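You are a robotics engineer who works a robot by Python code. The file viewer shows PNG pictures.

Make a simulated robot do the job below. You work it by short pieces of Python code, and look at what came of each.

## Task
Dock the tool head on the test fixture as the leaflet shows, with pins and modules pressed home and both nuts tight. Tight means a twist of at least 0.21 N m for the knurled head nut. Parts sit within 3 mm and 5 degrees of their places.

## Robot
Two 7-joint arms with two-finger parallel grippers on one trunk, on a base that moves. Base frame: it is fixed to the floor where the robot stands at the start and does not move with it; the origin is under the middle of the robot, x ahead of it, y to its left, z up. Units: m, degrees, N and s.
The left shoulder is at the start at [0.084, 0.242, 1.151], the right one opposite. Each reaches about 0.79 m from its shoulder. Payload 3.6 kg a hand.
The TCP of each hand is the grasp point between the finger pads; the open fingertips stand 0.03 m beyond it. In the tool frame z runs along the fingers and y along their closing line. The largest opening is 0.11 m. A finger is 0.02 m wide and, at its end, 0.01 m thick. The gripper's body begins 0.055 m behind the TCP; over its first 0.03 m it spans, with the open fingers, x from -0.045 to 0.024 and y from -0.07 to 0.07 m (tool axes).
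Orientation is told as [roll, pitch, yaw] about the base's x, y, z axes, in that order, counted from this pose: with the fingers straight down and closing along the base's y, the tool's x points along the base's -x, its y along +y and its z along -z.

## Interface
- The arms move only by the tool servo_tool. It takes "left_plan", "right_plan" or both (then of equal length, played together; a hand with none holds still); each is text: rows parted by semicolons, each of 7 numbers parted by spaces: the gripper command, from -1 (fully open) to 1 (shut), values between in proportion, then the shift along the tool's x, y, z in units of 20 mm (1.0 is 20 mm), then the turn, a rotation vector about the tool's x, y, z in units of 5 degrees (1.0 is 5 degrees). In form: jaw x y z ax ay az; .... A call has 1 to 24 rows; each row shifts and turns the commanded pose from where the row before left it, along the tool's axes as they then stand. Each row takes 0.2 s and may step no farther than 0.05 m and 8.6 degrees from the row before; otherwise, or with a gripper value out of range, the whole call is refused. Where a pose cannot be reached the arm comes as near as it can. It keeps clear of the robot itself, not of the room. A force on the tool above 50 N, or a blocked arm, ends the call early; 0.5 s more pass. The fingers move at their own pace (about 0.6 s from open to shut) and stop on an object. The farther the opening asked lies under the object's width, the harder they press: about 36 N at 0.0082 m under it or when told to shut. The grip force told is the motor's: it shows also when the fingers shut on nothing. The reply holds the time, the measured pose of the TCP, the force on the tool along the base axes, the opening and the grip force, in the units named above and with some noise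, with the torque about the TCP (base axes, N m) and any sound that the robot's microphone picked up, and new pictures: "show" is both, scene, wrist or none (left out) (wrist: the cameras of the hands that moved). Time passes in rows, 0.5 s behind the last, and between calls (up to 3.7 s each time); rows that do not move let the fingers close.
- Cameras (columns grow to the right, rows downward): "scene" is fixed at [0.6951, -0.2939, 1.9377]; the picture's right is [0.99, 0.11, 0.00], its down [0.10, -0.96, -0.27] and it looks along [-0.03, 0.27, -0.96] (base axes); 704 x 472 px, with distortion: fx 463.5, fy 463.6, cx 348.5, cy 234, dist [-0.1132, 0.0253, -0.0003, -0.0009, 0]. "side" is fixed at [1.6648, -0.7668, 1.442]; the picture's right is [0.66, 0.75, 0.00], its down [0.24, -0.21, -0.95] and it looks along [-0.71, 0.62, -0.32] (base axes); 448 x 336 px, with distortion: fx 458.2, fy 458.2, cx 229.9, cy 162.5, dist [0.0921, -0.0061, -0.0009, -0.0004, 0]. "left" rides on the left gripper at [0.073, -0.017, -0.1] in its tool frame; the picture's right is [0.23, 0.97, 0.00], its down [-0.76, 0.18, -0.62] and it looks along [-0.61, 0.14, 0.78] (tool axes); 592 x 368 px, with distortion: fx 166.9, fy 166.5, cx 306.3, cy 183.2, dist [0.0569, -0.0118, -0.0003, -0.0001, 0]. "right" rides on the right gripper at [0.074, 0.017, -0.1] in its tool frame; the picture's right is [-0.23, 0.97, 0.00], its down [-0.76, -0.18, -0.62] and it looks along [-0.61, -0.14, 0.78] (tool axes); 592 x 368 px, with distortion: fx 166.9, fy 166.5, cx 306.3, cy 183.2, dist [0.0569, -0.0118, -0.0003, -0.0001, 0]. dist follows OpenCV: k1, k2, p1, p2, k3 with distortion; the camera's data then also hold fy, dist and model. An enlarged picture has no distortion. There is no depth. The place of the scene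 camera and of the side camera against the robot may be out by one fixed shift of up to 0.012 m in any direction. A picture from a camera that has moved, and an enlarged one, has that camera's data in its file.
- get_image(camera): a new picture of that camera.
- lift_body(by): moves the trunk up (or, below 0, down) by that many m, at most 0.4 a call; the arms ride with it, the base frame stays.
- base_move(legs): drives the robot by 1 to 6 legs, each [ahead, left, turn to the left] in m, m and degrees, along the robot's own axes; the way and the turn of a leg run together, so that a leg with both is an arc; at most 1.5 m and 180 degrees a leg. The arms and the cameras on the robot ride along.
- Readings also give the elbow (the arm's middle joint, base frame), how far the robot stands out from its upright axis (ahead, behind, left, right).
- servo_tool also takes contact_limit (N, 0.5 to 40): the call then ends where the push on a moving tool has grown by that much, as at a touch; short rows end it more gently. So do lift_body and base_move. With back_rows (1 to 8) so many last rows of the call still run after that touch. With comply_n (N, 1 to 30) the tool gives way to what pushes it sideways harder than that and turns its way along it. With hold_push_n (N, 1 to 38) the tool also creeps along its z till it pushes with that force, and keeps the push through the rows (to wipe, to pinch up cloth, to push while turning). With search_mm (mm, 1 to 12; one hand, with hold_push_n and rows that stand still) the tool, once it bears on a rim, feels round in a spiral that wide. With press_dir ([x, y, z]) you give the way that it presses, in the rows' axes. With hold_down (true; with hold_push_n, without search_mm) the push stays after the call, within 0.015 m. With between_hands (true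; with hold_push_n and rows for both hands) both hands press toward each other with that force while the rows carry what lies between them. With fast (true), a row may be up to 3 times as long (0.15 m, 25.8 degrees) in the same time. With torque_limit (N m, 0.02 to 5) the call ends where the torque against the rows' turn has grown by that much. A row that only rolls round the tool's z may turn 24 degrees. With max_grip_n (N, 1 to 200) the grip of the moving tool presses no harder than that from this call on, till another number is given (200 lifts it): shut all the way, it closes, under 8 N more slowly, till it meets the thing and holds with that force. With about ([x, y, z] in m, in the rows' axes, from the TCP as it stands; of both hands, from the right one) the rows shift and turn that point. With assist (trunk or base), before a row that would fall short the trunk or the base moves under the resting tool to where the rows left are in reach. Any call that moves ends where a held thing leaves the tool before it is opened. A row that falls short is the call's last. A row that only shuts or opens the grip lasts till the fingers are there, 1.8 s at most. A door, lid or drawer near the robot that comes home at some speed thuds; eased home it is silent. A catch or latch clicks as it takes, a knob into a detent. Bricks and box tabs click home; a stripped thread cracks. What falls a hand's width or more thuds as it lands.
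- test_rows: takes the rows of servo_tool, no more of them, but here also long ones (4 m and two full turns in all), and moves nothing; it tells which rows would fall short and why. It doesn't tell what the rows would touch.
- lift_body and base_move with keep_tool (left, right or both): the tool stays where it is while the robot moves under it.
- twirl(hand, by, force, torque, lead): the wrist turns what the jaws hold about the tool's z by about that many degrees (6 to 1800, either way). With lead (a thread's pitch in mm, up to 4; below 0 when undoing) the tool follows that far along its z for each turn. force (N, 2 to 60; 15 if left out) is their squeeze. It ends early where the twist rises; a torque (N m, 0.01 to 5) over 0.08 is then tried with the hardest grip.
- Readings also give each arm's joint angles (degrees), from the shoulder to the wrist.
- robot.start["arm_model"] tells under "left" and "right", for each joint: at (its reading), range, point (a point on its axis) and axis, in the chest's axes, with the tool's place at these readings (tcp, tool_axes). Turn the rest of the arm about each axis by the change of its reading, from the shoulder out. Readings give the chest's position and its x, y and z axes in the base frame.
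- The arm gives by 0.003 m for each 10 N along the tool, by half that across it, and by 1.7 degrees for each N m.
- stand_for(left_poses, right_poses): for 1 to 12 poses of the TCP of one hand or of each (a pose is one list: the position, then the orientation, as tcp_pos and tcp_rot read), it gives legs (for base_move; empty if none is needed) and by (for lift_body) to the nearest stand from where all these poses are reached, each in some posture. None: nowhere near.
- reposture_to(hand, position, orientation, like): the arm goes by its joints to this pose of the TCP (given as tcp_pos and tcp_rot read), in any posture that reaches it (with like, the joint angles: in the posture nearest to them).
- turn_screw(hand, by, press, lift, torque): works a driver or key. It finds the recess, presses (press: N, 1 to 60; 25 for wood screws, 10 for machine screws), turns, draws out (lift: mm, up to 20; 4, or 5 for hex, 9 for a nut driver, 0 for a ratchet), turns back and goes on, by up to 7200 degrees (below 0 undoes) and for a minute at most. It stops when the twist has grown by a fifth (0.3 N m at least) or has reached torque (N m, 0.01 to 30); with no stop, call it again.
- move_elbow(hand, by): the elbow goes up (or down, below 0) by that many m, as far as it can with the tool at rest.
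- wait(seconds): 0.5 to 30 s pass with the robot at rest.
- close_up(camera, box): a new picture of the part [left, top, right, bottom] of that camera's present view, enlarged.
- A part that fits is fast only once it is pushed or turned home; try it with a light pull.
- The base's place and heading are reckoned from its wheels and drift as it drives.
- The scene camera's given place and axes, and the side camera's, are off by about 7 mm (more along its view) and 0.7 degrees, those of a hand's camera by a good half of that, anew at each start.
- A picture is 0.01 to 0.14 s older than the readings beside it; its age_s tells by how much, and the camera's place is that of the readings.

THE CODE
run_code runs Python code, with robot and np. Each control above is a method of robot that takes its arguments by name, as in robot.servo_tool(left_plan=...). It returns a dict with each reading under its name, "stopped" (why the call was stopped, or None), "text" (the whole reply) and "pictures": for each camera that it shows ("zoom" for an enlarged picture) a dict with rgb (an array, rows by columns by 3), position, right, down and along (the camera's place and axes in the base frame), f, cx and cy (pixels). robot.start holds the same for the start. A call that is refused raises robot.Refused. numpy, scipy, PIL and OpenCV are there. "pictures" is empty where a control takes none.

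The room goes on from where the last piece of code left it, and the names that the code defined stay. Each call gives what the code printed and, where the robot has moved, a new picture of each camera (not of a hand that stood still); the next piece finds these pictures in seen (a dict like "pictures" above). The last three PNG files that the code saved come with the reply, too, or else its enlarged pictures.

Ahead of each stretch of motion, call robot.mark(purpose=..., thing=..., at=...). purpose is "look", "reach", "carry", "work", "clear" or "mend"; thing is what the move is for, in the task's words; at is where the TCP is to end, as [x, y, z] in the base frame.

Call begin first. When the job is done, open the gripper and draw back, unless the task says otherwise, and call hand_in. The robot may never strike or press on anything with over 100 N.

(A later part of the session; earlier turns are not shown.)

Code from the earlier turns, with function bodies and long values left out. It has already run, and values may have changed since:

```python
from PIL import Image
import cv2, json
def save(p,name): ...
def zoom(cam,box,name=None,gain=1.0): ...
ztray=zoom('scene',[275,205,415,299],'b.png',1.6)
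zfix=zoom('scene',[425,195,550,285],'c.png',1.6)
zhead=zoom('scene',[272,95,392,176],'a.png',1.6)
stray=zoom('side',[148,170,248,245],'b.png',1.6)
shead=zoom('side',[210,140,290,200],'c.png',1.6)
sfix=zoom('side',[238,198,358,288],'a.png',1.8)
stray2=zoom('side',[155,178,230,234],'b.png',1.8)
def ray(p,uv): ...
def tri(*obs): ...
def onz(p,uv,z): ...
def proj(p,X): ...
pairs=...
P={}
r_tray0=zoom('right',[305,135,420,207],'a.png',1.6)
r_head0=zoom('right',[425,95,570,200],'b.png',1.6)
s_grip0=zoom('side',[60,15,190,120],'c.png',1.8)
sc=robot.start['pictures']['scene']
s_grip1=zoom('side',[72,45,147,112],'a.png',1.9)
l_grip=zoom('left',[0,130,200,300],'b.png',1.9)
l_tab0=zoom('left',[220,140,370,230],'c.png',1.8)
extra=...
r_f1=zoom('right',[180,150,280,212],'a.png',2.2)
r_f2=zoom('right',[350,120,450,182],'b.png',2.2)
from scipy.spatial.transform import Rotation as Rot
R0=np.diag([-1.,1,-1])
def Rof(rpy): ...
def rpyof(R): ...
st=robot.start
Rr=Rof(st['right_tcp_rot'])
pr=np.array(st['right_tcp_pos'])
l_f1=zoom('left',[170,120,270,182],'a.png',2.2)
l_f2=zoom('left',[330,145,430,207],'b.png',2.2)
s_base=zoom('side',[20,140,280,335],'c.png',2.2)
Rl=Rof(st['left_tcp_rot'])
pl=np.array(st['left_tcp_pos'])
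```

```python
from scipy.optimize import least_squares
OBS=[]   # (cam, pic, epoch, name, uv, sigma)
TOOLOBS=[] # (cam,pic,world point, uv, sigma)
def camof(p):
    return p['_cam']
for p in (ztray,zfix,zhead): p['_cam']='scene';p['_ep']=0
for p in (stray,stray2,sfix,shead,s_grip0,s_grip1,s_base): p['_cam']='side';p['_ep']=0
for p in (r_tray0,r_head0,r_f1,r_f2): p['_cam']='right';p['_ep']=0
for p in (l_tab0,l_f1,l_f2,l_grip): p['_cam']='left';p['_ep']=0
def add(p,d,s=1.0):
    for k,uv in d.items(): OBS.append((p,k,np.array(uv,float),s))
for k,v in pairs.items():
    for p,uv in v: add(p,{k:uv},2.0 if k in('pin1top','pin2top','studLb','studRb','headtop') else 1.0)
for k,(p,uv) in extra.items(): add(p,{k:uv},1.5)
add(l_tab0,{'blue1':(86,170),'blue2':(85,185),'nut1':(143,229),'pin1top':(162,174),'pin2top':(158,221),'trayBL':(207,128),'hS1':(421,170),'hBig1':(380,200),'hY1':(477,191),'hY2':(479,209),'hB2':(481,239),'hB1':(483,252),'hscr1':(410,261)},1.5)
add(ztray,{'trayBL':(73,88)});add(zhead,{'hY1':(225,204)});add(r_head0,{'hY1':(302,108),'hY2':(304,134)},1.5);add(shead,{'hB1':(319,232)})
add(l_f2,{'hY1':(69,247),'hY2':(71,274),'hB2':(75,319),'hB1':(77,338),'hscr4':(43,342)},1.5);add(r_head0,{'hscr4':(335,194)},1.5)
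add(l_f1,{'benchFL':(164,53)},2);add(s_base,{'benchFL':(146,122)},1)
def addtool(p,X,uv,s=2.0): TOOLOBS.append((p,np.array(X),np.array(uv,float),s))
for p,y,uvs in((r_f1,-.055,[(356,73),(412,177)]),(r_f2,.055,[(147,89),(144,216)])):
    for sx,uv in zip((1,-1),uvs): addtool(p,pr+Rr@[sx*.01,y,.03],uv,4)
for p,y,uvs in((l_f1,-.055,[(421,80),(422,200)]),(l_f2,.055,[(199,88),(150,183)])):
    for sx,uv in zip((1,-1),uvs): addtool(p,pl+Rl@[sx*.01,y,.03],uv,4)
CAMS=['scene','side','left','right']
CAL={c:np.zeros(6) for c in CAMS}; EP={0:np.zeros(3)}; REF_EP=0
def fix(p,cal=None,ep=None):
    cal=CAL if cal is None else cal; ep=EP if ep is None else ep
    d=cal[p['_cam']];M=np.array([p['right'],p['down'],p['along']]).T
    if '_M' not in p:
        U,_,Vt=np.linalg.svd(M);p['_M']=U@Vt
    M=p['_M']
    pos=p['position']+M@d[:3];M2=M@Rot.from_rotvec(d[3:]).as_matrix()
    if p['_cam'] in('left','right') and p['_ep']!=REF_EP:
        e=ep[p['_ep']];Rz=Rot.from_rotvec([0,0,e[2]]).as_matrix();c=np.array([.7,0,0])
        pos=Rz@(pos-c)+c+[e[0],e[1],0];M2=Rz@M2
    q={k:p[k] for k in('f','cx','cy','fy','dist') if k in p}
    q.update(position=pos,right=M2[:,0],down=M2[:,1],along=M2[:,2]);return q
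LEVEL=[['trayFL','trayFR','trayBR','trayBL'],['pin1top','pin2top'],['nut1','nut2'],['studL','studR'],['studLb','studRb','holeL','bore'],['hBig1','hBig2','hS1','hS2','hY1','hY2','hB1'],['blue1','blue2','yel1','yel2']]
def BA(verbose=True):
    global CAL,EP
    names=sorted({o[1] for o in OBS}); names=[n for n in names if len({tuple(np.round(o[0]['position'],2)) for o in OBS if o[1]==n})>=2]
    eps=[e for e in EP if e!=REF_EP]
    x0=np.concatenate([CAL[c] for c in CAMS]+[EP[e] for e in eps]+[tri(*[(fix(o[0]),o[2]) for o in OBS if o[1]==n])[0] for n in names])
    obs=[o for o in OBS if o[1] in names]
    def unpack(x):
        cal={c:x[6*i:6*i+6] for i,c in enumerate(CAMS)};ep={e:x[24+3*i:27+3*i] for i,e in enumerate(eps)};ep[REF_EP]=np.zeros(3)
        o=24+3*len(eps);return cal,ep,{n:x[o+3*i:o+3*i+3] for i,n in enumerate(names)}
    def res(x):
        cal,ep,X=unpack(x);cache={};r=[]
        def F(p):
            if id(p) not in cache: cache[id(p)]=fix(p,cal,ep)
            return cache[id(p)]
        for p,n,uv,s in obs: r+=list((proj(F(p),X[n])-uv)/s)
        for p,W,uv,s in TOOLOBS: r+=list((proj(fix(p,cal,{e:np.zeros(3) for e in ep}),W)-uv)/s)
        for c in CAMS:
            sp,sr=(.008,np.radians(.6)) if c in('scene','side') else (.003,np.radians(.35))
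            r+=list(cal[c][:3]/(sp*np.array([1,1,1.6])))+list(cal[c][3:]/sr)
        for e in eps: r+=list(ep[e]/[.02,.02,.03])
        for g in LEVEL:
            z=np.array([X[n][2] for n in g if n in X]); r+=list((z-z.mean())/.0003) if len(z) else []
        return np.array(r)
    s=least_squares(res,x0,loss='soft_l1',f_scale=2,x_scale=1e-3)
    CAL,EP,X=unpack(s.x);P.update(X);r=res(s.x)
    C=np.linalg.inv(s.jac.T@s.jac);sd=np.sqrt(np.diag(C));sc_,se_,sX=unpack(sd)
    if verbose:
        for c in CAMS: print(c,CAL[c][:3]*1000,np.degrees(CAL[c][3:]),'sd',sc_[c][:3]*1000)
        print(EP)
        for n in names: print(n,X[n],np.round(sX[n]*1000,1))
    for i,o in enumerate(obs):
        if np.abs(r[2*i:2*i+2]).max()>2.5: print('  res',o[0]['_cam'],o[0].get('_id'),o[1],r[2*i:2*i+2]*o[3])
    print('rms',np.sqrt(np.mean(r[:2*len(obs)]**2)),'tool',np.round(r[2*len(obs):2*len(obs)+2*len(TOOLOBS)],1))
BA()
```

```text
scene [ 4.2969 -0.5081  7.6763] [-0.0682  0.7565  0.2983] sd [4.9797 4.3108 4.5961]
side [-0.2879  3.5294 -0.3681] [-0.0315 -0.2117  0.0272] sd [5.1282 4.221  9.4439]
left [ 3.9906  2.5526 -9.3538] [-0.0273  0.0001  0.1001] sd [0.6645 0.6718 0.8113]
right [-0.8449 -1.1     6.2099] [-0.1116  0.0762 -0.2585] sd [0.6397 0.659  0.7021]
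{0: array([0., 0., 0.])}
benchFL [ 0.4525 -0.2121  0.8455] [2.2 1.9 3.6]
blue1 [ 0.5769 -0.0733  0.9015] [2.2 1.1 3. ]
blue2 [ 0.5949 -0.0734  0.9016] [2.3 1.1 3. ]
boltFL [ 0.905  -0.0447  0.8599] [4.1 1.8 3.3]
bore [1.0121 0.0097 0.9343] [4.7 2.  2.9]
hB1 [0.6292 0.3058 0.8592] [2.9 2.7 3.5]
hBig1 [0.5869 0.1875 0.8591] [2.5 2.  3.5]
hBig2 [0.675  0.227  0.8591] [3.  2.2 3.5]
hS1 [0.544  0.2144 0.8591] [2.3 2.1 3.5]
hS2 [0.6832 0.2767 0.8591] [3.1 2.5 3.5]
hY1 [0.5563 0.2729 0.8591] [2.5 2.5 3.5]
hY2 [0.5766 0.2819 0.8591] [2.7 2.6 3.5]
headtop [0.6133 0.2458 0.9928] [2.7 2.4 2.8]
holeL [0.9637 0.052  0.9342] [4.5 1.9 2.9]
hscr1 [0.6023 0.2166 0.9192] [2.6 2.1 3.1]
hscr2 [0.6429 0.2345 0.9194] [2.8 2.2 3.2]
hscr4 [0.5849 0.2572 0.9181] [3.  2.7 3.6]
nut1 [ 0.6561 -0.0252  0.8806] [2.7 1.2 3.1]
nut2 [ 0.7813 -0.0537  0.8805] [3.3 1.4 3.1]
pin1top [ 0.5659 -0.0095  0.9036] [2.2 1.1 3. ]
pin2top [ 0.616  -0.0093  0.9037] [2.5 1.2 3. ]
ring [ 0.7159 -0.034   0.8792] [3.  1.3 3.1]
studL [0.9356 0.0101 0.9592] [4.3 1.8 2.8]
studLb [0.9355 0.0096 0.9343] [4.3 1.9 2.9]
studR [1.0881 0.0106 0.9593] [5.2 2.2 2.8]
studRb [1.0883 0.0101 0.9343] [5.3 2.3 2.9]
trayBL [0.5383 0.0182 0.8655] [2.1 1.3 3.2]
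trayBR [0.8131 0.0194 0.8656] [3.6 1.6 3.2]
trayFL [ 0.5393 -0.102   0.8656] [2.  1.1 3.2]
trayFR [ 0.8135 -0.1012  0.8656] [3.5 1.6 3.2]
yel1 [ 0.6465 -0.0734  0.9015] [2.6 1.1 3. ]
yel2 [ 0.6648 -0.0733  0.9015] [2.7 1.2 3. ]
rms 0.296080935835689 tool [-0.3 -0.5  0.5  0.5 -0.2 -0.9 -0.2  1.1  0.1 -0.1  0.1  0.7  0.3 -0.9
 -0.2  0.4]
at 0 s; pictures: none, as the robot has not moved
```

```python
AM=st['arm_model']
def fk(hand,q,full=False):
    m=AM[hand];R=np.eye(3);t=np.zeros(3);pts=[];axs=[]
    for i in range(7):
        a=np.array(m['axis'][i]);a=a/np.linalg.norm(a);p=np.array(m['point'][i])
        pts.append(R@p+t);axs.append(R@a)
        Ri=cv2.Rodrigues(a*np.radians(q[i]-m['at'][i]))[0]
        t=R@(p-Ri@p)+t;R=R@Ri
    T=R@np.array(m['tcp'])+t;RT=R@np.array(m['tool_axes']).T
    return (T,RT,np.array(pts),np.array(axs)) if full else (T,RT)
CH0=np.array(st['chest position'])-[st['robot x, y, heading'][0],st['robot x, y, heading'][1],0];CR0=np.array(st['chest axes']).T
def chest(bx,by,h,dz=0):
    Rz=Rot.from_euler('z',h,degrees=True).as_matrix();return Rz@CH0+[bx,by,dz],Rz@CR0
def ik(hand,pos,R,ch,q0,it=150):
    c,CR=ch;pt=CR.T@(np.array(pos)-c);Rt=CR.T@R;rg=np.array(AM[hand]['range']);q=np.array(q0,float);mid=rg.mean(1);hw=(rg[:,1]-rg[:,0])/2
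    for k in range(it):
        T,RT,pts,axs=fk(hand,q,True)
        e=np.r_[pt-T,0.3*Rot.from_matrix(Rt@RT.T).as_rotvec()]
        J=np.vstack([np.cross(axs,T-pts).T,0.3*axs.T])
        Jp=J.T@np.linalg.inv(J@J.T+1e-4*np.eye(6))
        g=-((q-mid)/hw)**7*0.15*(k<it-15)
        dq=Jp@e+(np.eye(7)-Jp@J)@g
        dq*=min(1,0.25/max(1e-9,np.abs(dq).max()))
        q=np.clip(q+np.degrees(dq),rg[:,0],rg[:,1])
    return q,np.linalg.norm(e),np.min(np.minimum(q-rg[:,0],rg[:,1]-q)),c+CR@pts[3]
def RY(yaw,tilt=0):
    # tilt>0: hand leans toward its camera side (back toward the robot), fingers point forward
    return Rot.from_euler('z',yaw,degrees=True).as_matrix()@Rot.from_euler('y',-tilt,degrees=True).as_matrix()@R0
ql=st['left_joint angles'];qr=st['right_joint angles']
np.set_printoptions(linewidth=200)
for dz in (0,0.12):
  ch=chest(.88,-.45,75,dz);print('dz',dz)
  for name,hand,pos,yaws,tilt in[('pin1','left',[.566,-.01,.91],(45,90,135),0),('holeR','left',[1.06,.052,.98],(45,90),0),('head','left',[.613,.246,.99],(45,0,-30,-60),0),('headfix','left',[1.012,.01,1.11],(90,120,156,180),0),('nutL','left',[.9355,.01,.98],(60,0,-45,-70),10),('nutR','left',[1.088,.01,.98],(90,135,180,225),10),('nutR','right',[1.088,.01,.98],(90,135,180,225,250),10),('nut2','right',[.781,-.054,.90],(90,135,180),10),('blue','left',[.586,-.073,.91],(90,),25),('yelfix','left',[1.04,-.04,1.0],(90,),25)]:
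    q=ql if hand=='left' else qr
    for y in yaws:
        q,e,m,el=ik(hand,pos,RY(y,tilt),ch,q);print(name,hand,y,np.round(q),round(e,4),round(m),np.round(el,2))
```

```text
dz 0
pin1 left 45 [  -6.  125.  -17.  128.  -93.   50. -172.] 0.0914 0 [ 0.43 -0.16  1.31]
pin1 left 90 [  -4.  121.  -17.  128.  -97.   55. -145.] 0.0 16 [ 0.42 -0.17  1.29]
pin1 left 135 [  -1.  116.  -17.  128. -102.   62. -101.] 0.0 16 [ 0.41 -0.18  1.27]
holeR left 45 [ 115.   -2. -109.   68.  -97.   93. -172.] 0.0008 0 [ 0.78 -0.02  1.22]
holeR left 90 [ 111.   -1. -103.   68. -104.   98. -128.] 0.0 22 [ 0.78 -0.02  1.2 ]
head left 45 [ 122.   44. -129.   59.  -92.   94. -172.] 0.3132 0 [ 0.53 -0.03  1.22]
head left 0 [ 123.   44. -130.   59.  -92.   94. -172.] 0.548 0 [ 0.53 -0.03  1.22]
head left -30 [ 123.   44. -130.   59.  -91.   94. -172.] 0.7048 0 [ 0.53 -0.03  1.22]
head left -60 [ 123.   44. -131.   59.  -91.   94. -172.] 0.8617 0 [ 0.53 -0.03  1.22]
headfix left 90 [ 128.    8.  -99.   83.  -97.  108. -127.] 0.0 31 [ 0.73 -0.03  1.29]
headfix left 120 [127.   8. -98.  83. -98. 109. -97.] 0.0 31 [ 0.73 -0.03  1.29]
headfix left 156 [127.   8. -98.  83. -98. 109. -61.] 0.0 31 [ 0.73 -0.03  1.29]
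headfix left 180 [127.   8. -98.  83. -98. 109. -37.] 0.0 31 [ 0.73 -0.03  1.29]
nutL left 60 [ 120.   25. -108.  113. -112.   84. -132.] 0.0 31 [ 0.64 -0.    1.24]
nutL left 0 [ 126.   25. -118.  110.  -91.   68. -172.] 0.1349 0 [ 0.63 -0.01  1.27]
nutL left -45 [ 120.   26. -111.  104.  -90.   80. -172.] 0.4189 0 [ 0.63 -0.    1.24]
nutL left -70 [ 119.   24. -110.  101.  -90.   86. -172.] 0.5685 0 [ 0.65 -0.    1.23]
nutR left 90 [ 114.   -6. -104.   77. -111.   95. -112.] 0.0 17 [ 0.8  -0.03  1.22]
nutR left 135 [ 113.  -11. -104.   68. -112.  105.  -77.] 0.0 12 [ 0.83 -0.04  1.21]
nutR left 180 [ 111.  -13. -104.   59. -110.  112.  -42.] 0.0 10 [ 0.84 -0.05  1.2 ]
nutR left 225 [ 109.  -12. -102.   56. -105.  112.   -1.] 0.0 11 [ 0.83 -0.04  1.19]
nutR right 90 [ 119.   26. -110.  106. -109.   83. -141.] 0.0 31 [ 1.32 -0.19  1.24]
nutR right 135 [ 126.   26. -120.  104.  -91.   69. -172.] 0.0919 0 [ 1.31 -0.2   1.26]
nutR right 180 [ 119.   27. -112.   98.  -90.   79. -172.] 0.3772 0 [ 1.32 -0.19  1.23]
nutR right 225 [ 118.   23. -111.   91.  -90.   90. -172.] 0.648 0 [ 1.3  -0.18  1.23]
nutR right 250 [ 119.   20. -113.   89.  -90.   93. -172.] 0.7875 0 [ 1.29 -0.17  1.24]
nut2 right 90 [ 102.  -23. -103.   81. -124.   92. -117.] 0.0042 0 [ 1.06 -0.12  1.15]
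nut2 right 135 [ 107.  -20. -107.   84. -110.   76. -157.] 0.0 3 [ 1.08 -0.12  1.17]
nut2 right 180 [ 111.  -21. -112.   80.  -91.   67. -172.] 0.1886 0 [ 1.07 -0.12  1.19]
blue left 90 [  52.  115.  -75.  144. -157.   64. -117.] 0.1189 0 [ 0.37 -0.29  1.23]
yelfix left 90 [ 126.   -3. -108.  104. -119.   93.  -88.] 0.0 20 [ 0.78 -0.04  1.28]
dz 0.12
pin1 left 45 [ 105.   85. -130.  119. -128.   70. -172.] 0.0905 0 [ 0.38 -0.17  1.26]
pin1 left 90 [  70.   86.  -93.  119. -131.   73. -147.] 0.0 25 [ 0.38 -0.18  1.24]
pin1 left 135 [  61.   86.  -84.  119. -131.   74. -102.] 0.0 25 [ 0.38 -0.18  1.24]
holeR left 45 [ 101.   -4. -113.   65. -103.   83. -167.] 0.0 5 [ 0.8  -0.02  1.26]
holeR left 90 [  97.   -3. -106.   65. -111.   88. -124.] 0.0 20 [ 0.79 -0.02  1.25]
head left 45 [ 105.   44. -123.   55.  -92.   81. -172.] 0.2857 0 [ 0.54 -0.02  1.28]
head left 0 [ 106.   44. -124.   56.  -91.   80. -172.] 0.5203 0 [ 0.54 -0.02  1.28]
head left -30 [ 106.   44. -124.   56.  -91.   80. -172.] 0.6771 0 [ 0.54 -0.02  1.28]
head left -60 [ 106.   44. -124.   56.  -91.   80. -172.] 0.834 0 [ 0.54 -0.02  1.28]
headfix left 90 [ 115.    9. -103.   90. -105.   96. -116.] 0.0 32 [ 0.73 -0.    1.34]
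headfix left 120 [ 114.    9. -102.   90. -106.   97.  -86.] 0.0 32 [ 0.73 -0.    1.34]
headfix left 156 [ 114.    9. -102.   90. -106.   97.  -50.] 0.0 32 [ 0.73 -0.    1.34]
headfix left 180 [ 114.    9. -102.   90. -106.   97.  -26.] 0.0 32 [ 0.73 -0.    1.34]
nutL left 60 [ 106.   22. -116.  110. -125.   74. -124.] 0.0 31 [0.66 0.01 1.29]
nutL left 0 [ 121.   15. -135.  107.  -91.   43. -172.] 0.0735 0 [ 0.68 -0.    1.36]
nutL left -45 [ 112.   20. -125.  101.  -90.   60. -172.] 0.3842 0 [0.67 0.01 1.32]
nutL left -70 [ 110.   18. -123.   97.  -90.   67. -172.] 0.5385 0 [0.67 0.01 1.31]
nutR left 90 [ 100.   -8. -110.   74. -120.   86. -106.] 0.0 15 [ 0.81 -0.03  1.26]
nutR left 135 [  98.  -12. -108.   64. -121.   96.  -72.] 0.0 11 [ 0.83 -0.04  1.25]
nutR left 180 [  96.  -15. -106.   54. -118.  103.  -38.] 0.0 8 [ 0.85 -0.05  1.24]
nutR left 225 [  94.  -13. -104.   51. -113.  103.    2.] 0.0 10 [ 0.84 -0.04  1.23]
nutR right 90 [ 105.   24. -116.  103. -121.   73. -133.] 0.0 31 [ 1.31 -0.17  1.28]
nutR right 135 [ 117.   19. -132.  101.  -94.   49. -172.] 0.0377 0 [ 1.29 -0.16  1.34]
nutR right 180 [ 111.   22. -124.   95.  -90.   61. -172.] 0.3459 0 [ 1.3  -0.17  1.31]
nutR right 225 [ 108.   19. -120.   88.  -90.   73. -172.] 0.6227 0 [ 1.29 -0.16  1.29]
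nutR right 250 [ 108.   16. -122.   85.  -90.   77. -172.] 0.76 0 [ 1.28 -0.15  1.3 ]
nut2 right 90 [  81.  -23. -110.   70. -138.   87. -118.] 0.0168 0 [ 1.06 -0.14  1.17]
nut2 right 135 [  88.  -22. -115.   73. -123.   71. -157.] 0.0 1 [ 1.07 -0.13  1.2 ]
nut2 right 180 [  97.  -23. -125.   70.  -93.   55. -172.] 0.1989 0 [ 1.07 -0.12  1.24]
blue left 90 [  51.   94.  -96.  143. -164.   67. -103.] 0.1288 0 [ 0.37 -0.22  1.26]
yelfix left 90 [ 111.   -7. -118.  101. -132.   87.  -77.] 0.0 16 [ 0.81 -0.03  1.32]
at 0 s; pictures: none, as the robot has not moved
```

```python
import time
def overlay(p,polys,name,gain=1.7,scale=2,closed=True):
    im=np.clip(np.asarray(p['rgb']).astype(float)*gain,0,255).astype(np.uint8)
    im=cv2.resize(im,None,fx=scale,fy=scale,interpolation=cv2.INTER_CUBIC);q=fix(p)
    cols=[(255,0,0),(0,255,255),(255,0,255),(0,255,0),(255,255,0)]
    for i,pl_ in enumerate(polys):
        uv=np.array([(proj(q,X)+.5)*scale-.5 for X in pl_])
        if len(uv)==1: cv2.circle(im,tuple(int(a) for a in np.round(uv[0])),2,cols[i%5],-1)
        else: cv2.polylines(im,[np.round(uv*16).astype(np.int32)],closed,cols[i%5],1,cv2.LINE_AA,4)
    Image.fromarray(im).save(name)
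def circ(c,r,R=np.eye(3),n=48):
    a=np.linspace(0,2*np.pi,n,endpoint=False);return np.array(c)+(R@np.array([r*np.cos(a),r*np.sin(a),0*a])).T
def trect(p0,R,x0,x1,y0,y1,z): return [p0+R@v for v in([x0,y0,z],[x1,y0,z],[x1,y1,z],[x0,y1,z])]
overlay(s_grip1,[trect(pr,Rr,-.024,.024,-.07,.07,-.075),trect(pr,Rr,-.045,-.02,-.018,.018,-.058),circ(pr+Rr@[0,0,-.125],.04),trect(pr,Rr,-.01,.01,.055,.065,.03),trect(pr,Rr,-.024,.024,-.07,.07,-.1)],'a.png',scale=3)
def sz(p,a,b,z): return np.linalg.norm(onz(fix(p),a,z)-onz(fix(p),b,z))*1000
print('knob',sz(zhead,(267,120),(408,120),.992),'fins',sz(zhead,(286,205),(400,205),.93))
print('nut',sz(ztray,(277,191),(339,191),.8806),'hole',sz(ztray,(298,191),(319,191),.8806),'ring',sz(ztray,(386,223),(480,223),.879),sz(ztray,(401,223),(466,223),.879))
print('pin',sz(ztray,(210,152),(240,152),.88),'bore',sz(zfix,(329,223),(434,223),.934),'pinhole',sz(zfix,(260,120),(286,120),.934),'stud',sz(zfix,(212,189),(230,189),.959))
print('yellow',[onz(fix(ztray),u,.897) for u in[(258,256),(338,263),(335,308),(255,301)]])
print('blue',[onz(fix(ztray),u,.897) for u in[(105,242),(184,249),(180,293),(101,286)]])
print('fixture',[onz(fix(zfix),u,.934) for u in[(162,53),(606,93),(611,397),(152,354),(492,140)]])
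print('headplate',[onz(fix(zhead),u,.859) for u in[(97,205),(500,88),(597,340),(183,465)]])
print('leaflet',[tri((fix(dict(sc,_cam='scene',_ep=0)),a),(fix(dict(st['pictures']['side'],_cam='side',_ep=0)),b)) for a,b in[((442,72),(320,122)),((577,217),(405,283))]])
```

```text
knob 55.59489079871571 fins 47.46881156004665
nut 28.953946050388545 hole 9.807030938994853 ring 43.853504010654156 30.324382956529224
pin 14.071338992074395 bore 45.83272454518408 pinhole 11.474886258465764 stud 7.678235220525651
yellow [array([ 0.6374, -0.062 ,  0.897 ]), array([ 0.6741, -0.0616,  0.897 ]), array([ 0.6748, -0.0825,  0.897 ]), array([ 0.6384, -0.0829,  0.897 ])]
blue [array([ 0.5672, -0.0625,  0.897 ]), array([ 0.6035, -0.0621,  0.897 ]), array([ 0.6041, -0.0826,  0.897 ]), array([ 0.568, -0.083,  0.897])]
fixture [array([0.9138, 0.0782, 0.934 ]), array([1.1103, 0.0795, 0.934 ]), array([ 1.1107, -0.0576,  0.934 ]), array([ 0.9146, -0.0584,  0.934 ]), array([1.0599, 0.0525, 0.934 ])]
headplate [array([0.4997, 0.2667, 0.859 ]), array([0.673 , 0.3436, 0.859 ]), array([0.7269, 0.2242, 0.859 ]), array([0.5533, 0.1469, 0.859 ])]
leaflet [(array([0.8446, 0.3003, 1.1133]), [0.0011174576316411158, 0.001117457631641]), (array([1.2502, 0.1078, 0.8538]), [0.0016688510054194531, 0.0016688510054195013])]
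at 0 s; pictures: a.png
```

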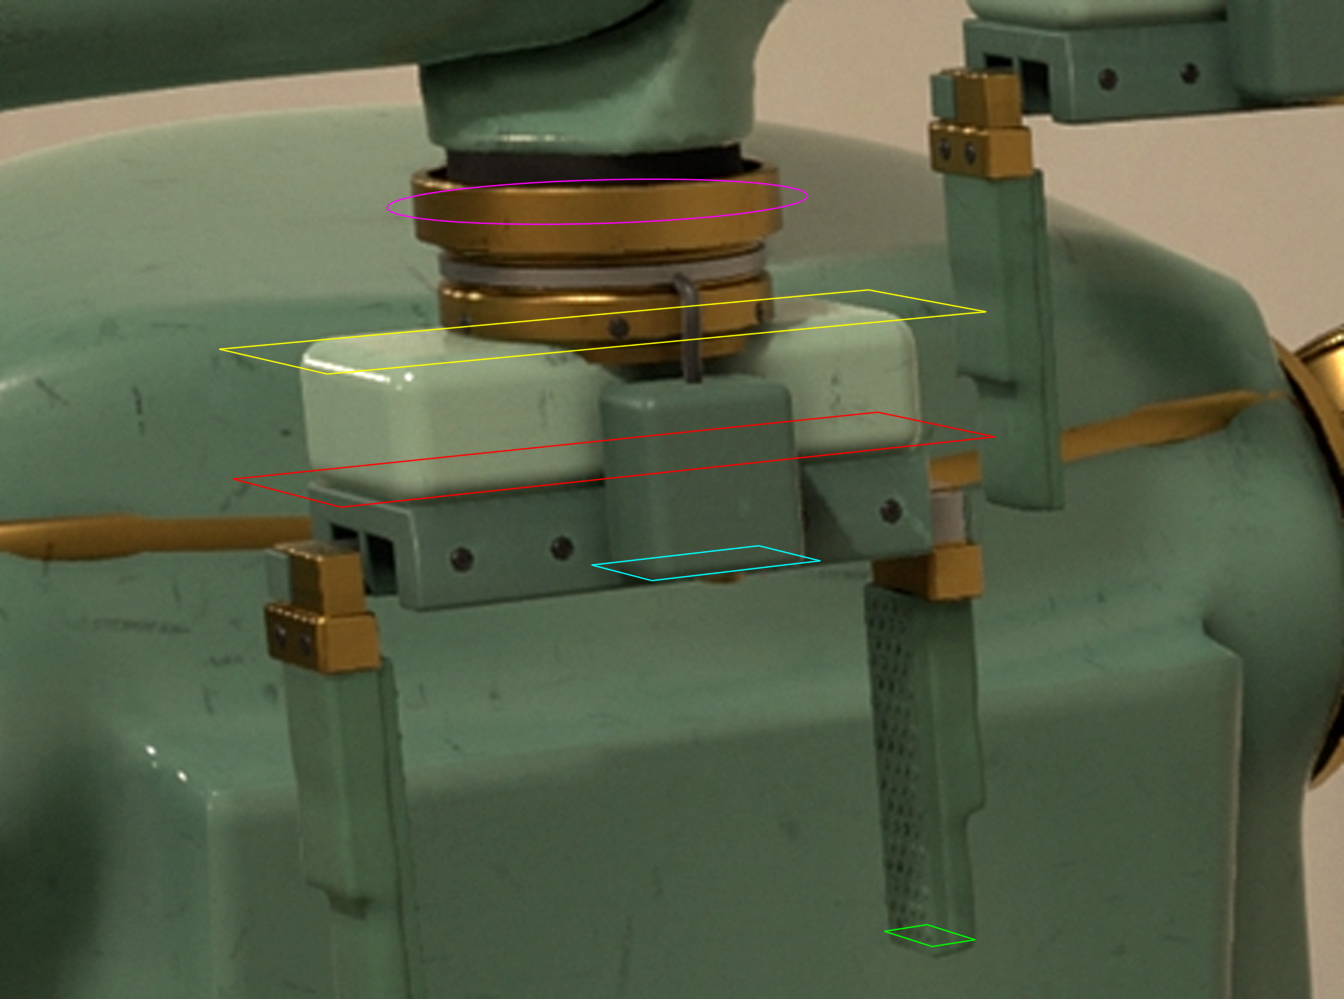

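```python
tasks=[('pin1','left',[.566,-.01,.91],(100,),0),('holeR','left',[1.06,.052,.98],(90,),0),('head','left',[.613,.246,.99],(125,),0),('headup','left',[.613,.246,1.13],(125,),0),('headfix','left',[1.012,.01,1.13],(150,281),0),('nutL','right',[.9355,.01,.98],(45,-45),0),('nutR','left',[1.088,.01,.98],(135,225),0),('nut2','right',[.781,-.054,.90],(60,),0),('blue','left',[.586,-.08,.91],(90,),20),('blueup','left',[.586,-.08,.97],(90,),20),('yelfix','left',[1.04,-.045,1.0],(90,),20)]
def evalst(s,pr_=False):
    ch=chest(*s);out=[]
    for name,hand,pos,yaws,tilt in tasks:
        q=ql if hand=='left' else qr
        for y in yaws:
            q,e,m,el=ik(hand,pos,RY(y,tilt),ch,q,60);out.append(m if e<.001 else -e*1000)
            if pr_: print(name,hand,y,np.round(q),round(e,4),round(m),np.round(el,2))
    return np.round(out)
for s in [(bx,-.43,h,dz) for bx in(.84,.88,.92) for h in (80,85) for dz in(.1,.16,.22)]:
    print(s,evalst(s))
```

```text
(0.84, -0.43, 80, 0.1) [ 20.   4.  30.  21.  18.  18.  37.  38.  -4.  -3.  11. -91. -96.   7.]
(0.84, -0.43, 80, 0.16) [  27.    1.   30.   26.   18.   18.   36.   36.  -31.  -31.   10. -134.  -91.    5.]
(0.84, -0.43, 80, 0.22) [  26.  -63.   28.   29.   17.   17.   34.   34.  -85.  -85.    8. -165. -134.    4.]
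(0.84, -0.43, 85, 0.1) [ 23. -70.  25.  17.  10.  10.  39.  39. -98. -97.  17. -68. -65.   1.]
(0.84, -0.43, 85, 0.16) [  29. -107.   24.   21.   10.   10.   37.   38. -125. -125.   15. -110.  -68.    0.]
(0.84, -0.43, 85, 0.22) [  28. -217.   17.   24.   10.   10.   35.   35. -118. -117.   14. -139. -110.   -5.]
(0.88, -0.43, 80, 0.1) [ 22.  14.  25.  17.  25.  26.  30.  31.   9.   9.   4. -61. -81.  13.]
(0.88, -0.43, 80, 0.16) [  29.   12.   25.   21.   25.   26.   29.   30.    8.    8.    3. -111.  -61.   11.]
(0.88, -0.43, 80, 0.22) [  29.    8.   23.   24.   25.   25.   27.   28.    5.    5.    1. -145. -111.   10.]
(0.88, -0.43, 85, 0.1) [ 25.   5.  20.  12.  18.  18.  37.  38.   1.   1.  10. -44. -54.   8.]
(0.88, -0.43, 85, 0.16) [ 31.   3.  20.  17.  18.  18.  36.  36.  -7.  -6.   9. -89. -44.   6.]
(0.88, -0.43, 85, 0.22) [  31.  -26.   12.   20.   18.   18.   34.   34.  -49.  -48.    7. -121.  -89.    5.]
(0.92, -0.43, 80, 0.1) [ 25.  22.  20.  11.  33.  33.  23.  24.  17.  18. -29. -25. -48.  18.]
(0.92, -0.43, 80, 0.16) [ 32.  20.  20.  16.  33.  33.  22.  23.  16.  16. -47. -86. -25.  16.]
(0.92, -0.43, 80, 0.22) [  34.   18.   17.   19.   32.   33.   20.   21.   14.   14.  -86. -123.  -86.   15.]
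(0.92, -0.43, 85, 0.1) [ 26.  14.  15.   7.  26.  26.  30.  31.  10.  10.   3.  -8. -27.  14.]
(0.92, -0.43, 85, 0.16) [ 31.  12.  14.  12.  26.  26.  29.  29.   9.   9.   1. -59.  -8.  12.]
(0.92, -0.43, 85, 0.22) [ 35.   9.   2.  15.  25.  26.  27.  28.   6.   6. -16. -92. -59.  11.]
at 0 s; pictures: none, as the robot has not moved
```

```python
for s in [(bx,-.43,h,dz) for bx,h in((.90,82),(.92,85),(.94,87),(.92,88)) for dz in(0,.04,.08)]:
    print(s,evalst(s))
evalst((.92,-.43,85,.06),True)
```

```text
(0.9, -0.43, 82, 0) [ 17.  16.  16.  -8.  25.  25.  31.  31.  11.  12.   4. -87. -99.  17.]
(0.9, -0.43, 82, 0.04) [ 19.  15.  19.   5.  26.  26.  31.  31.  11.  11.   4. -57. -96.  15.]
(0.9, -0.43, 82, 0.08) [ 22.  15.  20.  11.  26.  26.  30.  31.  11.  11.   3. -19. -74.  14.]
(0.92, -0.43, 85, 0) [ 17.  15.  11. -55.  25.  25.  32.  32.  11.  11.   4. -54. -67.  17.]
(0.92, -0.43, 85, 0.04) [ 21.  15.  13.  -7.  25.  25.  31.  32.  11.  11.   4. -27. -62.  16.]
(0.92, -0.43, 85, 0.08) [ 25.  14.  15.   5.  26.  26.  31.  31.  10.  11.   3.   1. -42.  14.]
(0.94, -0.43, 87, 0) [  14.   16.    5. -109.   26.   26.   31.   31.   12.   12.    3.  -26.  -40.   18.]
(0.94, -0.43, 87, 0.04) [ 17.  16.   8. -47.  26.  26.  30.  31.  12.  12.   2.   0. -34.  17.]
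(0.94, -0.43, 87, 0.08) [ 21.  15.   9.  -8.  27.  27.  30.  30.  12.  12.   2.   4. -15.  15.]
(0.92, -0.43, 88, 0) [  18.   10.    7. -106.   20.   20.   36.   36.    7.    7.    8.  -38.  -51.   14.]
(0.92, -0.43, 88, 0.04) [ 21.  10.   9. -42.  21.  21.  35.  36.   6.   7.   7. -12. -46.  13.]
(0.92, -0.43, 88, 0.08) [ 25.   9.  10.  -1.  22.  22.  35.  35.   6.   6.   7.   3. -27.  11.]
pin1 left 100 [  91.   81. -102.  120. -127.   86. -149.] 0.0 23 [ 0.39 -0.22  1.19]
holeR left 90 [ 104.   -9. -103.   68. -109.   94. -128.] 0.0 14 [ 0.79 -0.03  1.22]
head left 125 [ 104.   34. -107.   47. -107.   97. -158.] 0.0 14 [ 0.56 -0.04  1.22]
headup left 125 [ 119.   30. -115.   40. -106.  114. -170.] 0.0 2 [ 0.58 -0.04  1.29]
headfix left 150 [ 121.    3.  -95.   86. -103.  107.  -67.] 0.0 26 [ 0.73 -0.03  1.32]
headfix left 281 [ 120.    3.  -94.   86. -104.  108.   64.] 0.0 26 [ 0.73 -0.03  1.32]
nutL right 45 [ 106.    8. -104.   97. -112.   91.  -79.] 0.0 31 [ 1.21 -0.05  1.24]
nutL right -45 [ 104.    8. -102.   97. -115.   93.   10.] 0.0 31 [ 1.21 -0.05  1.23]
nutR left 135 [ 103.  -12. -101.   71. -113.   96.  -77.] 0.0 11 [ 0.81 -0.03  1.22]
nutR left 225 [ 102.  -12. -100.   71. -115.   97.   13.] 0.0 11 [ 0.81 -0.03  1.21]
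nut2 right 60 [  91.  -20. -105.   76. -122.   91.  -85.] 0.0 3 [ 1.06 -0.07  1.16]
blue left 90 [  69.   96.  -95.  144. -158.   69. -130.] 0.0089 0 [ 0.37 -0.3   1.21]
blueup left 90 [  73.  102.  -84.  144. -145.   76. -140.] 0.0541 0 [ 0.37 -0.33  1.23]
yelfix left 90 [ 116.   -8. -108.  104. -124.   90.  -88.] 0.0 15 [ 0.78 -0.03  1.29]
at 0 s; pictures: none, as the robot has not moved
```

```python
S=dict(st)
def upd(r):
    S.update({k:v for k,v in r.items() if k!='pictures'});return r
def R2(a): a=np.radians(a);return np.array([[np.cos(a),-np.sin(a)],[np.sin(a),np.cos(a)]])
def leg(a,b):
    th=b[2]-a[2];t=R2(-a[2])@(np.array(b[:2])-a[:2]);k=1 if abs(th)<1e-6 else np.radians(th/2)/np.sin(np.radians(th/2))
    v=k*R2(-th/2)@t;return [float(v[0]),float(v[1]),float(th)]
a=np.array(S['robot x, y, heading']);L=leg(a,[0.60,-0.63,84]);print(L)
p=a.copy();dm=9
for i in range(100):
    p[:2]+=R2(p[2]+L[2]/200)@L[:2]/100;p[2]+=L[2]/100;dm=min(dm,np.linalg.norm(p[:2]-[.452,-.212]))
print(p,dm)
assert dm>.33
robot.mark(purpose="reach",thing="pins, from the front of the bench",at=[0.56,-0.35,1.23])
r=upd(robot.base_move(legs=[L]));print(r['text'])
```

```text
[0.030583832814986247, -0.9540613964179993, 84.1]
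[ 0.6  -0.63 84.  ] 0.34818181525580166
time: 5.6
left_tcp_pos: [0.5282, -0.3137, 1.2327]
left_tcp_rot: [-0.1, 0.1, 86.4]
left_contact_force: [-0.1, -0.8, -0.1]
left_torque: [-0.03, 0.0, 0.01]
left_opening: 0.11
left_grasp_force: 0.0
left_joint angles: [137.2, 24.6, -70.1, 114.7, -90.2, 130.0, -124.7]
left_elbow: [0.2566, -0.2553, 1.3363]
right_tcp_pos: [0.7464, -0.2161, 1.1659]
right_tcp_rot: [0.0, 0.1, 86.3]
right_contact_force: [-0.2, -0.4, -0.6]
right_torque: [-0.02, 0.0, -0.03]
right_opening: 0.1098
right_grasp_force: 0.0
right_joint angles: [137.7, 37.7, -94.2, 113.1, -95.0, 117.8, -143.6]
right_elbow: [1.0136, -0.3244, 1.3109]
trunk travel left (down, up): [-0.267, 0.496]
robot x, y, heading: [0.5832, -0.5918, 86.4]
stands out: [0.446, 0.291, 0.413, 0.471]
chest position: [0.5884, -0.5292, 1.1535]
chest axes: [[0.0636, 0.9818, -0.1788], [-0.9979, 0.0646, -0.0004], [0.0111, 0.1784, 0.9839]]
cut short: leg 1
at 6 s; pictures: scene, right, left, side
```

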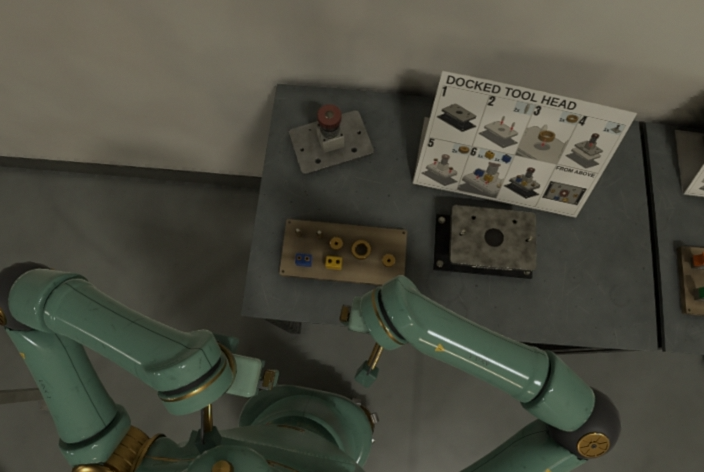

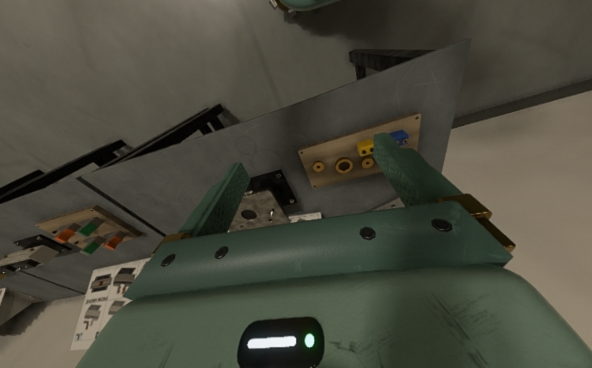

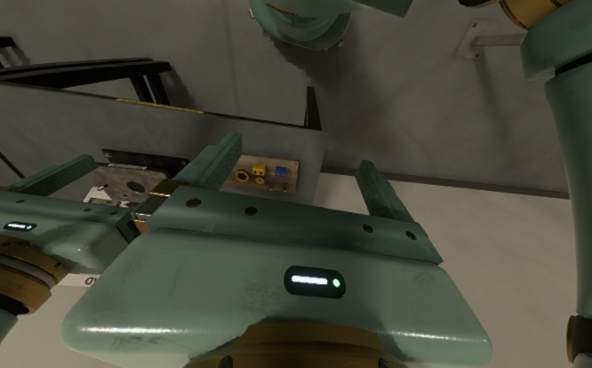

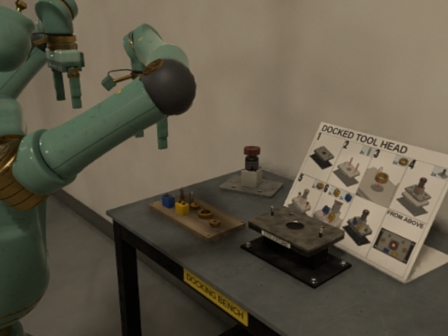

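```python
print(r['stopped'],{k:v for k,v in r.items() if k not in st})
CUR_EP=1;EP[1]=np.zeros(3);NID=[0]
def zoom(cam,box,name=None,gain=1.6):
    p=robot.close_up(camera=cam,box=[int(round(b)) for b in box])['pictures']['zoom'];p['_cam']=cam;p['_ep']=CUR_EP;NID[0]+=1;p['_id']=NID[0]
    if cam in('left','right'): p['_tcp']=(np.array(S[cam+'_tcp_pos']),Rof(S[cam+'_tcp_rot']))
    if name: Image.fromarray(np.clip(np.asarray(p['rgb']).astype(float)*gain,0,255).astype(np.uint8)).save(name)
    return p
r1a=zoom('right',[292,110,428,195],'a.png');r1b=zoom('right',[215,165,315,227],'b.png');l1a=zoom('left',[215,130,330,202],'c.png')
for p,ns in((r1a,['trayFL','trayFR','trayBR','nut1','nut2']),(r1b,['studL','boltFL','bore']),(l1a,['trayFL','nut1','pin1top'])):
    print([(n,proj(fix(p),P[n]).round()) for n in ns])
```

```text
None {'cut short': 'leg 1'}
[('trayFL', array([515.,  32.])), ('trayFR', array([ 15., 170.])), ('trayBR', array([ 73., 324.])), ('nut1', array([306., 225.])), ('nut2', array([ 90., 237.]))]
[('studL', array([284., 291.])), ('boltFL', array([333.,  50.])), ('bore', array([148., 281.]))]
[('trayFL', array([392., 162.])), ('nut1', array([202., 247.])), ('pin1top', array([332., 304.]))]
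at 6 s; pictures: a.png, b.png, c.png
```

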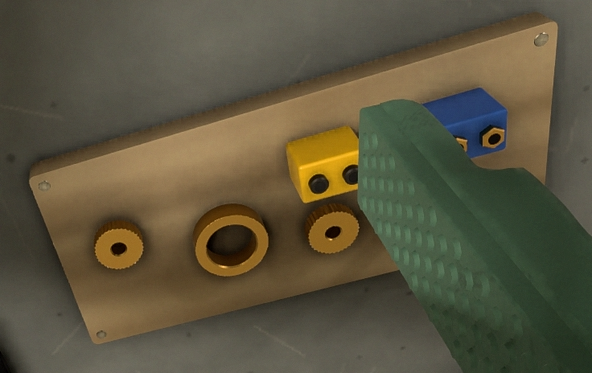

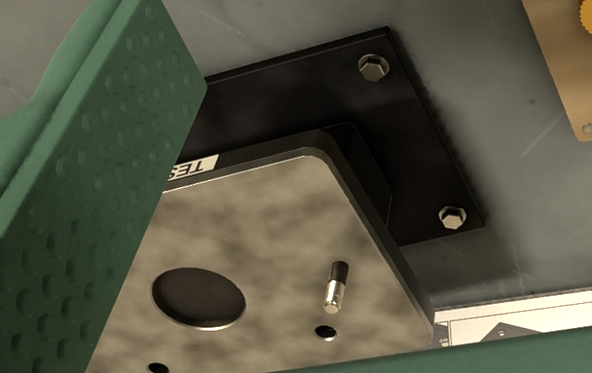

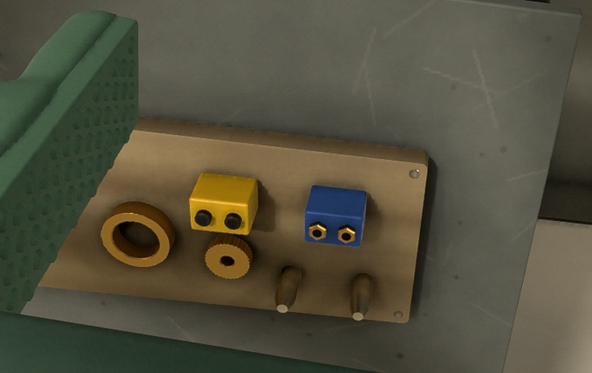

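```python
add(r1a,{'trayFL':(541,39),'trayFR':(44,186),'trayBR':(101,335),'nut1':(334,232),'nut2':(119,248),'yel2':(318,185),'blue1':(495,139)})
add(r1b,{'boltFL':(373,71),'studL':(332,309),'bore':(199,299),'holeL':(325,333),'holeR':(158,370),'boltBL':(453,219)},1.5)
add(zfix,{'holeR':(492,140),'boltBL':(107,131)});add(sfix,{'boltBR':(390,235),'boltFR':(283,298)})
add(l1a,{'trayFL':(414,174),'trayBL':(398,315),'nut1':(227,261),'pin1top':(358,316),'pin2top':(282,309),'yel1':(232,223),'yel2':(202,219),'blue1':(347,236),'blue2':(317,233),'ring':(136,239)})
BA()
```

```text
scene [ 5.596  -2.7868  3.9305] [-0.2237  0.7562  0.2945] sd [4.4779 3.5963 4.1461]
side [ 2.7113  5.8083 -6.4337] [ 0.0157 -0.2928  0.0347] sd [4.9206 3.6227 8.6856]
left [ 4.1755  2.5175 -9.3794] [-0.0484 -0.0742  0.068 ] sd [0.6034 0.6166 0.7731]
right [-0.6182 -1.0703  6.1829] [-0.0815 -0.0022 -0.2127] sd [0.5285 0.5811 0.6834]
{1: array([ 0.0168, -0.0129, -0.0227]), 0: array([0., 0., 0.])}
benchFL [ 0.4535 -0.2136  0.8444] [1.9 1.6 3.2]
blue1 [ 0.5775 -0.0736  0.9003] [1.9 0.9 2.5]
blue2 [ 0.5958 -0.0738  0.9003] [2.  0.9 2.5]
boltBL [0.9078 0.0644 0.8577] [3.8 2.  3.5]
boltFL [ 0.9075 -0.0451  0.8586] [3.7 1.7 2.7]
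bore [1.0149 0.0098 0.9328] [4.3 1.9 2.3]
hB1 [0.6307 0.306  0.8581] [2.7 2.5 3.1]
hBig1 [0.5879 0.1877 0.858 ] [2.3 1.8 3. ]
hBig2 [0.6764 0.2273 0.858 ] [2.8 2.1 3. ]
hS1 [0.5448 0.2146 0.8581] [2.1 2.  3.1]
hS2 [0.6846 0.2772 0.8581] [2.9 2.3 3.1]
hY1 [0.5573 0.2732 0.8581] [2.3 2.3 3.1]
hY2 [0.5776 0.282  0.8581] [2.4 2.4 3.1]
headtop [0.6144 0.2464 0.9919] [2.4 2.2 2.4]
holeL [0.9665 0.0522 0.9328] [4.1 1.9 2.3]
holeR [1.063  0.0526 0.9331] [4.6 2.3 2.7]
hscr1 [0.6034 0.217  0.9182] [2.3 2.  2.7]
hscr2 [0.6441 0.235  0.9184] [2.6 2.1 2.8]
hscr4 [0.5853 0.2568 0.918 ] [2.8 2.5 3.2]
nut1 [ 0.6574 -0.0256  0.8791] [2.3 1.1 2.6]
nut2 [ 0.7832 -0.0541  0.879 ] [3.  1.3 2.6]
pin1top [ 0.5663 -0.0098  0.9025] [1.9 1.  2.6]
pin2top [ 0.6167 -0.0095  0.9026] [2.2 1.1 2.6]
ring [ 0.7173 -0.0342  0.8776] [2.6 1.2 2.7]
studL [0.9382 0.0102 0.9581] [3.8 1.7 2.2]
studLb [0.9381 0.0097 0.9329] [3.9 1.9 2.3]
studR [1.0914 0.0107 0.9581] [4.7 2.1 2.2]
studRb [1.0917 0.0102 0.9329] [4.8 2.3 2.3]
trayBL [0.5389 0.018  0.8643] [1.8 1.1 2.7]
trayBR [0.8153 0.0193 0.8643] [3.2 1.5 2.7]
trayFL [ 0.5399 -0.1026  0.8642] [1.8 0.9 2.6]
trayFR [ 0.8156 -0.1017  0.8642] [3.1 1.4 2.6]
yel1 [ 0.6479 -0.0738  0.9002] [2.3 1.  2.5]
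yel2 [ 0.6665 -0.0739  0.9002] [2.4 1.  2.5]
rms 0.41642596778221264 tool [-0.3 -0.4  0.5  0.6 -0.4 -1.  -0.2  1.1  0.2 -0.1  0.2  0.7  0.4 -0.9 -0.1  0.4]
at 6 s; pictures: none, as the robot has not moved
```

```python
sd_=fix(dict(seen['side'],_cam='side',_ep=1))
for uv in[(47,280),(50,240),(40,305)]:
    o,d=ray(sd_,uv);print(o+d*(0.6-o[0])/d[0])
def truebase():
    a=np.array(S['robot x, y, heading']);e=EP[CUR_EP];xy=R2(np.degrees(e[2]))@(a[:2]-[.7,0])+[.7,0]+e[:2];return np.r_[xy,a[2]+np.degrees(e[2])]
L=leg(truebase(),[0.905,-0.43,84]);print(truebase(),L)
robot.mark(purpose="reach",thing="pins, from the front of the bench",at=[0.86,-0.15,1.31])
r=upd(robot.base_move(legs=[L]));print(r['stopped'],r['robot x, y, heading'],r.get('cut short'))
r=upd(robot.lift_body(by=0.08));print(r['text'])
```

```text
[ 0.6    -0.4506  0.7789]
[ 0.6    -0.4311  0.8842]
[ 0.6    -0.4746  0.7173]
[ 0.5866 -0.6019 85.097 ] [0.2014145347130654, -0.3006263863901657, -1.0970089969908514]
None [0.8951, -0.4143, 85.2] None
time: 10.5
left_tcp_pos: [0.8424, -0.1326, 1.3117]
left_tcp_rot: [0.0, 0.5, 85.4]
left_contact_force: [-0.2, -0.7, 0.0]
left_torque: [0.0, 0.01, 0.01]
left_opening: 0.11
left_grasp_force: 0.1
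left_joint angles: [135.4, 25.7, -76.2, 111.4, -90.1, 127.9, -130.2]
left_elbow: [0.5636, -0.1049, 1.4232]
right_tcp_pos: [1.06, -0.0383, 1.2436]
right_tcp_rot: [0.0, 0.3, 85.5]
right_contact_force: [0.6, 0.2, 0.7]
right_torque: [-0.02, -0.01, -0.01]
right_opening: 0.1098
right_grasp_force: 0.1
right_joint angles: [131.7, 36.1, -94.8, 108.0, -98.0, 119.2, -147.9]
right_elbow: [1.3178, -0.1687, 1.3869]
trunk travel left (down, up): [-0.347, 0.416]
robot x, y, heading: [0.8949, -0.4144, 85.2]
stands out: [0.446, 0.307, 0.415, 0.464]
chest position: [0.896, -0.3731, 1.2334]
chest axes: [[0.079, 0.9908, -0.1099], [-0.9968, 0.0795, 0.0001], [0.0088, 0.1095, 0.9939]]
at 11 s; pictures: scene, right, left, side
```

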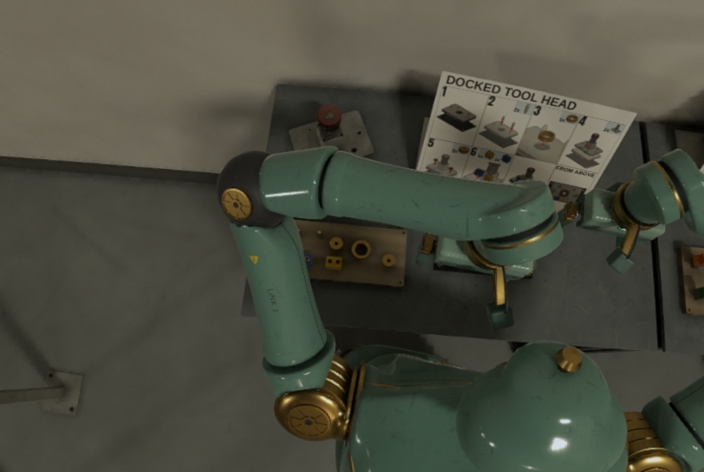

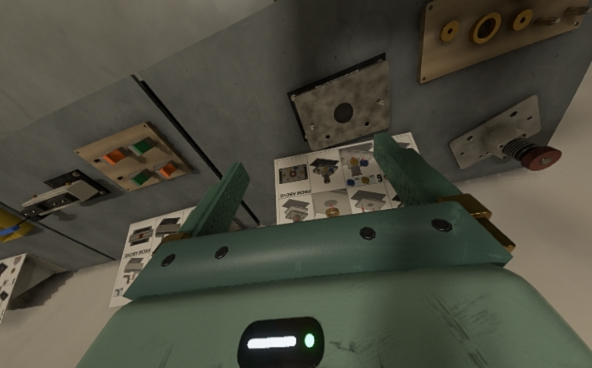

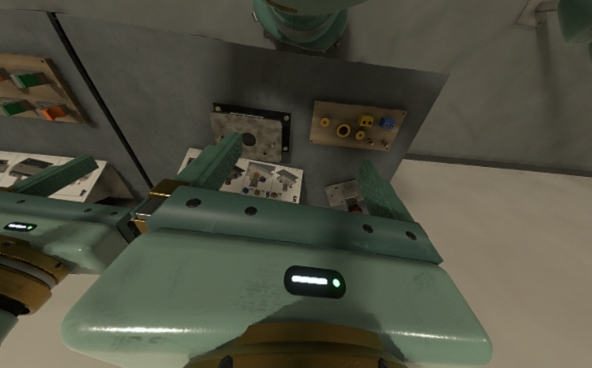

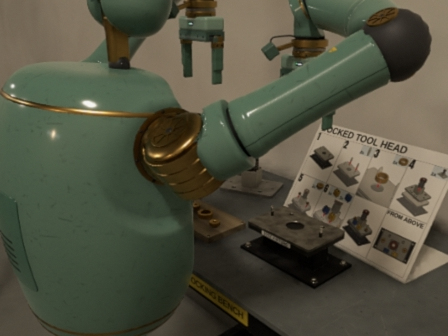

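```python
CUR_EP=2;EP[2]=EP[1].copy()
r2a=zoom('right',[270,50,420,155],'a.png');r2b=zoom('right',[410,0,592,95],'b.png');r2c=zoom('right',[440,90,575,180],'c.png')
for p,ns in((r2a,['studL','studR','boltFL','bore']),(r2b,['trayBR','nut1','nut2']),(r2c,['headtop','hBig1','hS2'])):
    print([(n,proj(fix(p),P[n]).round()) for n in ns])
```

```text
[('studL', array([427., 192.])), ('studR', array([176., 276.])), ('boltFL', array([418.,  49.])), ('bore', array([289., 222.]))]
[('trayBR', array([ 47., 283.])), ('nut1', array([348., 108.])), ('nut2', array([124., 137.]))]
[('headtop', array([437., 297.])), ('hBig1', array([313., 105.])), ('hS2', array([119., 263.]))]
at 11 s; pictures: a.png, b.png, c.png
```

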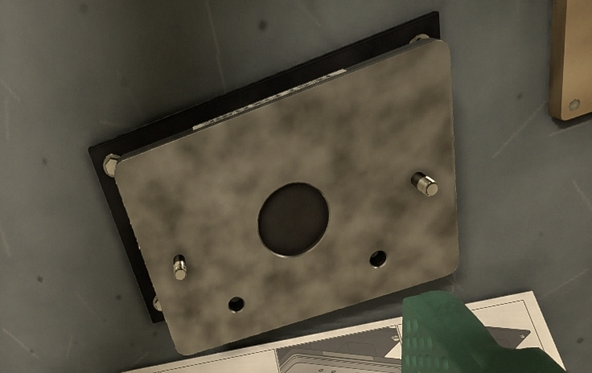

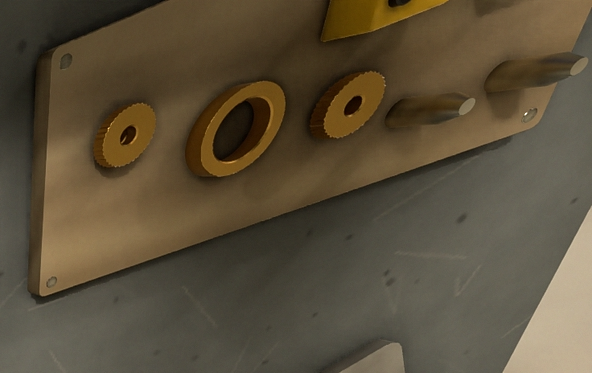

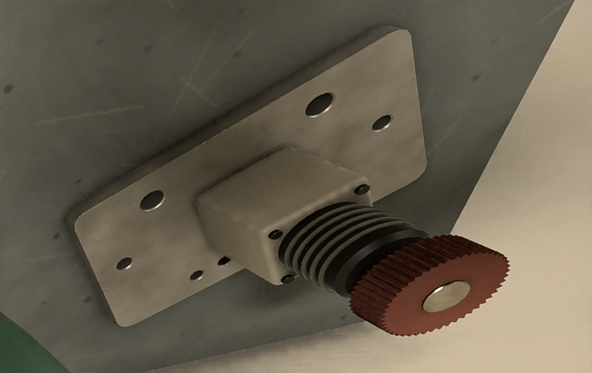

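```python
l2a=zoom('left',[200,100,300,165],'a.png');l2b=zoom('left',[306,94,410,159],'b.png');r2d=zoom('right',[270,135,385,207],'c.png')
for p,ns in((l2a,['studL','studR','boltFL','bore']),(l2b,['trayBR','nut1','nut2'])):
    print([(n,proj(fix(p),P[n]).round()) for n in ns])
```

```text
[('studL', array([413., 267.])), ('studR', array([111., 233.])), ('boltFL', array([496., 107.])), ('bore', array([277., 229.]))]
[('trayBR', array([ 27., 269.])), ('nut1', array([305., 240.])), ('nut2', array([103., 164.]))]
at 11 s; pictures: a.png, b.png, c.png
```

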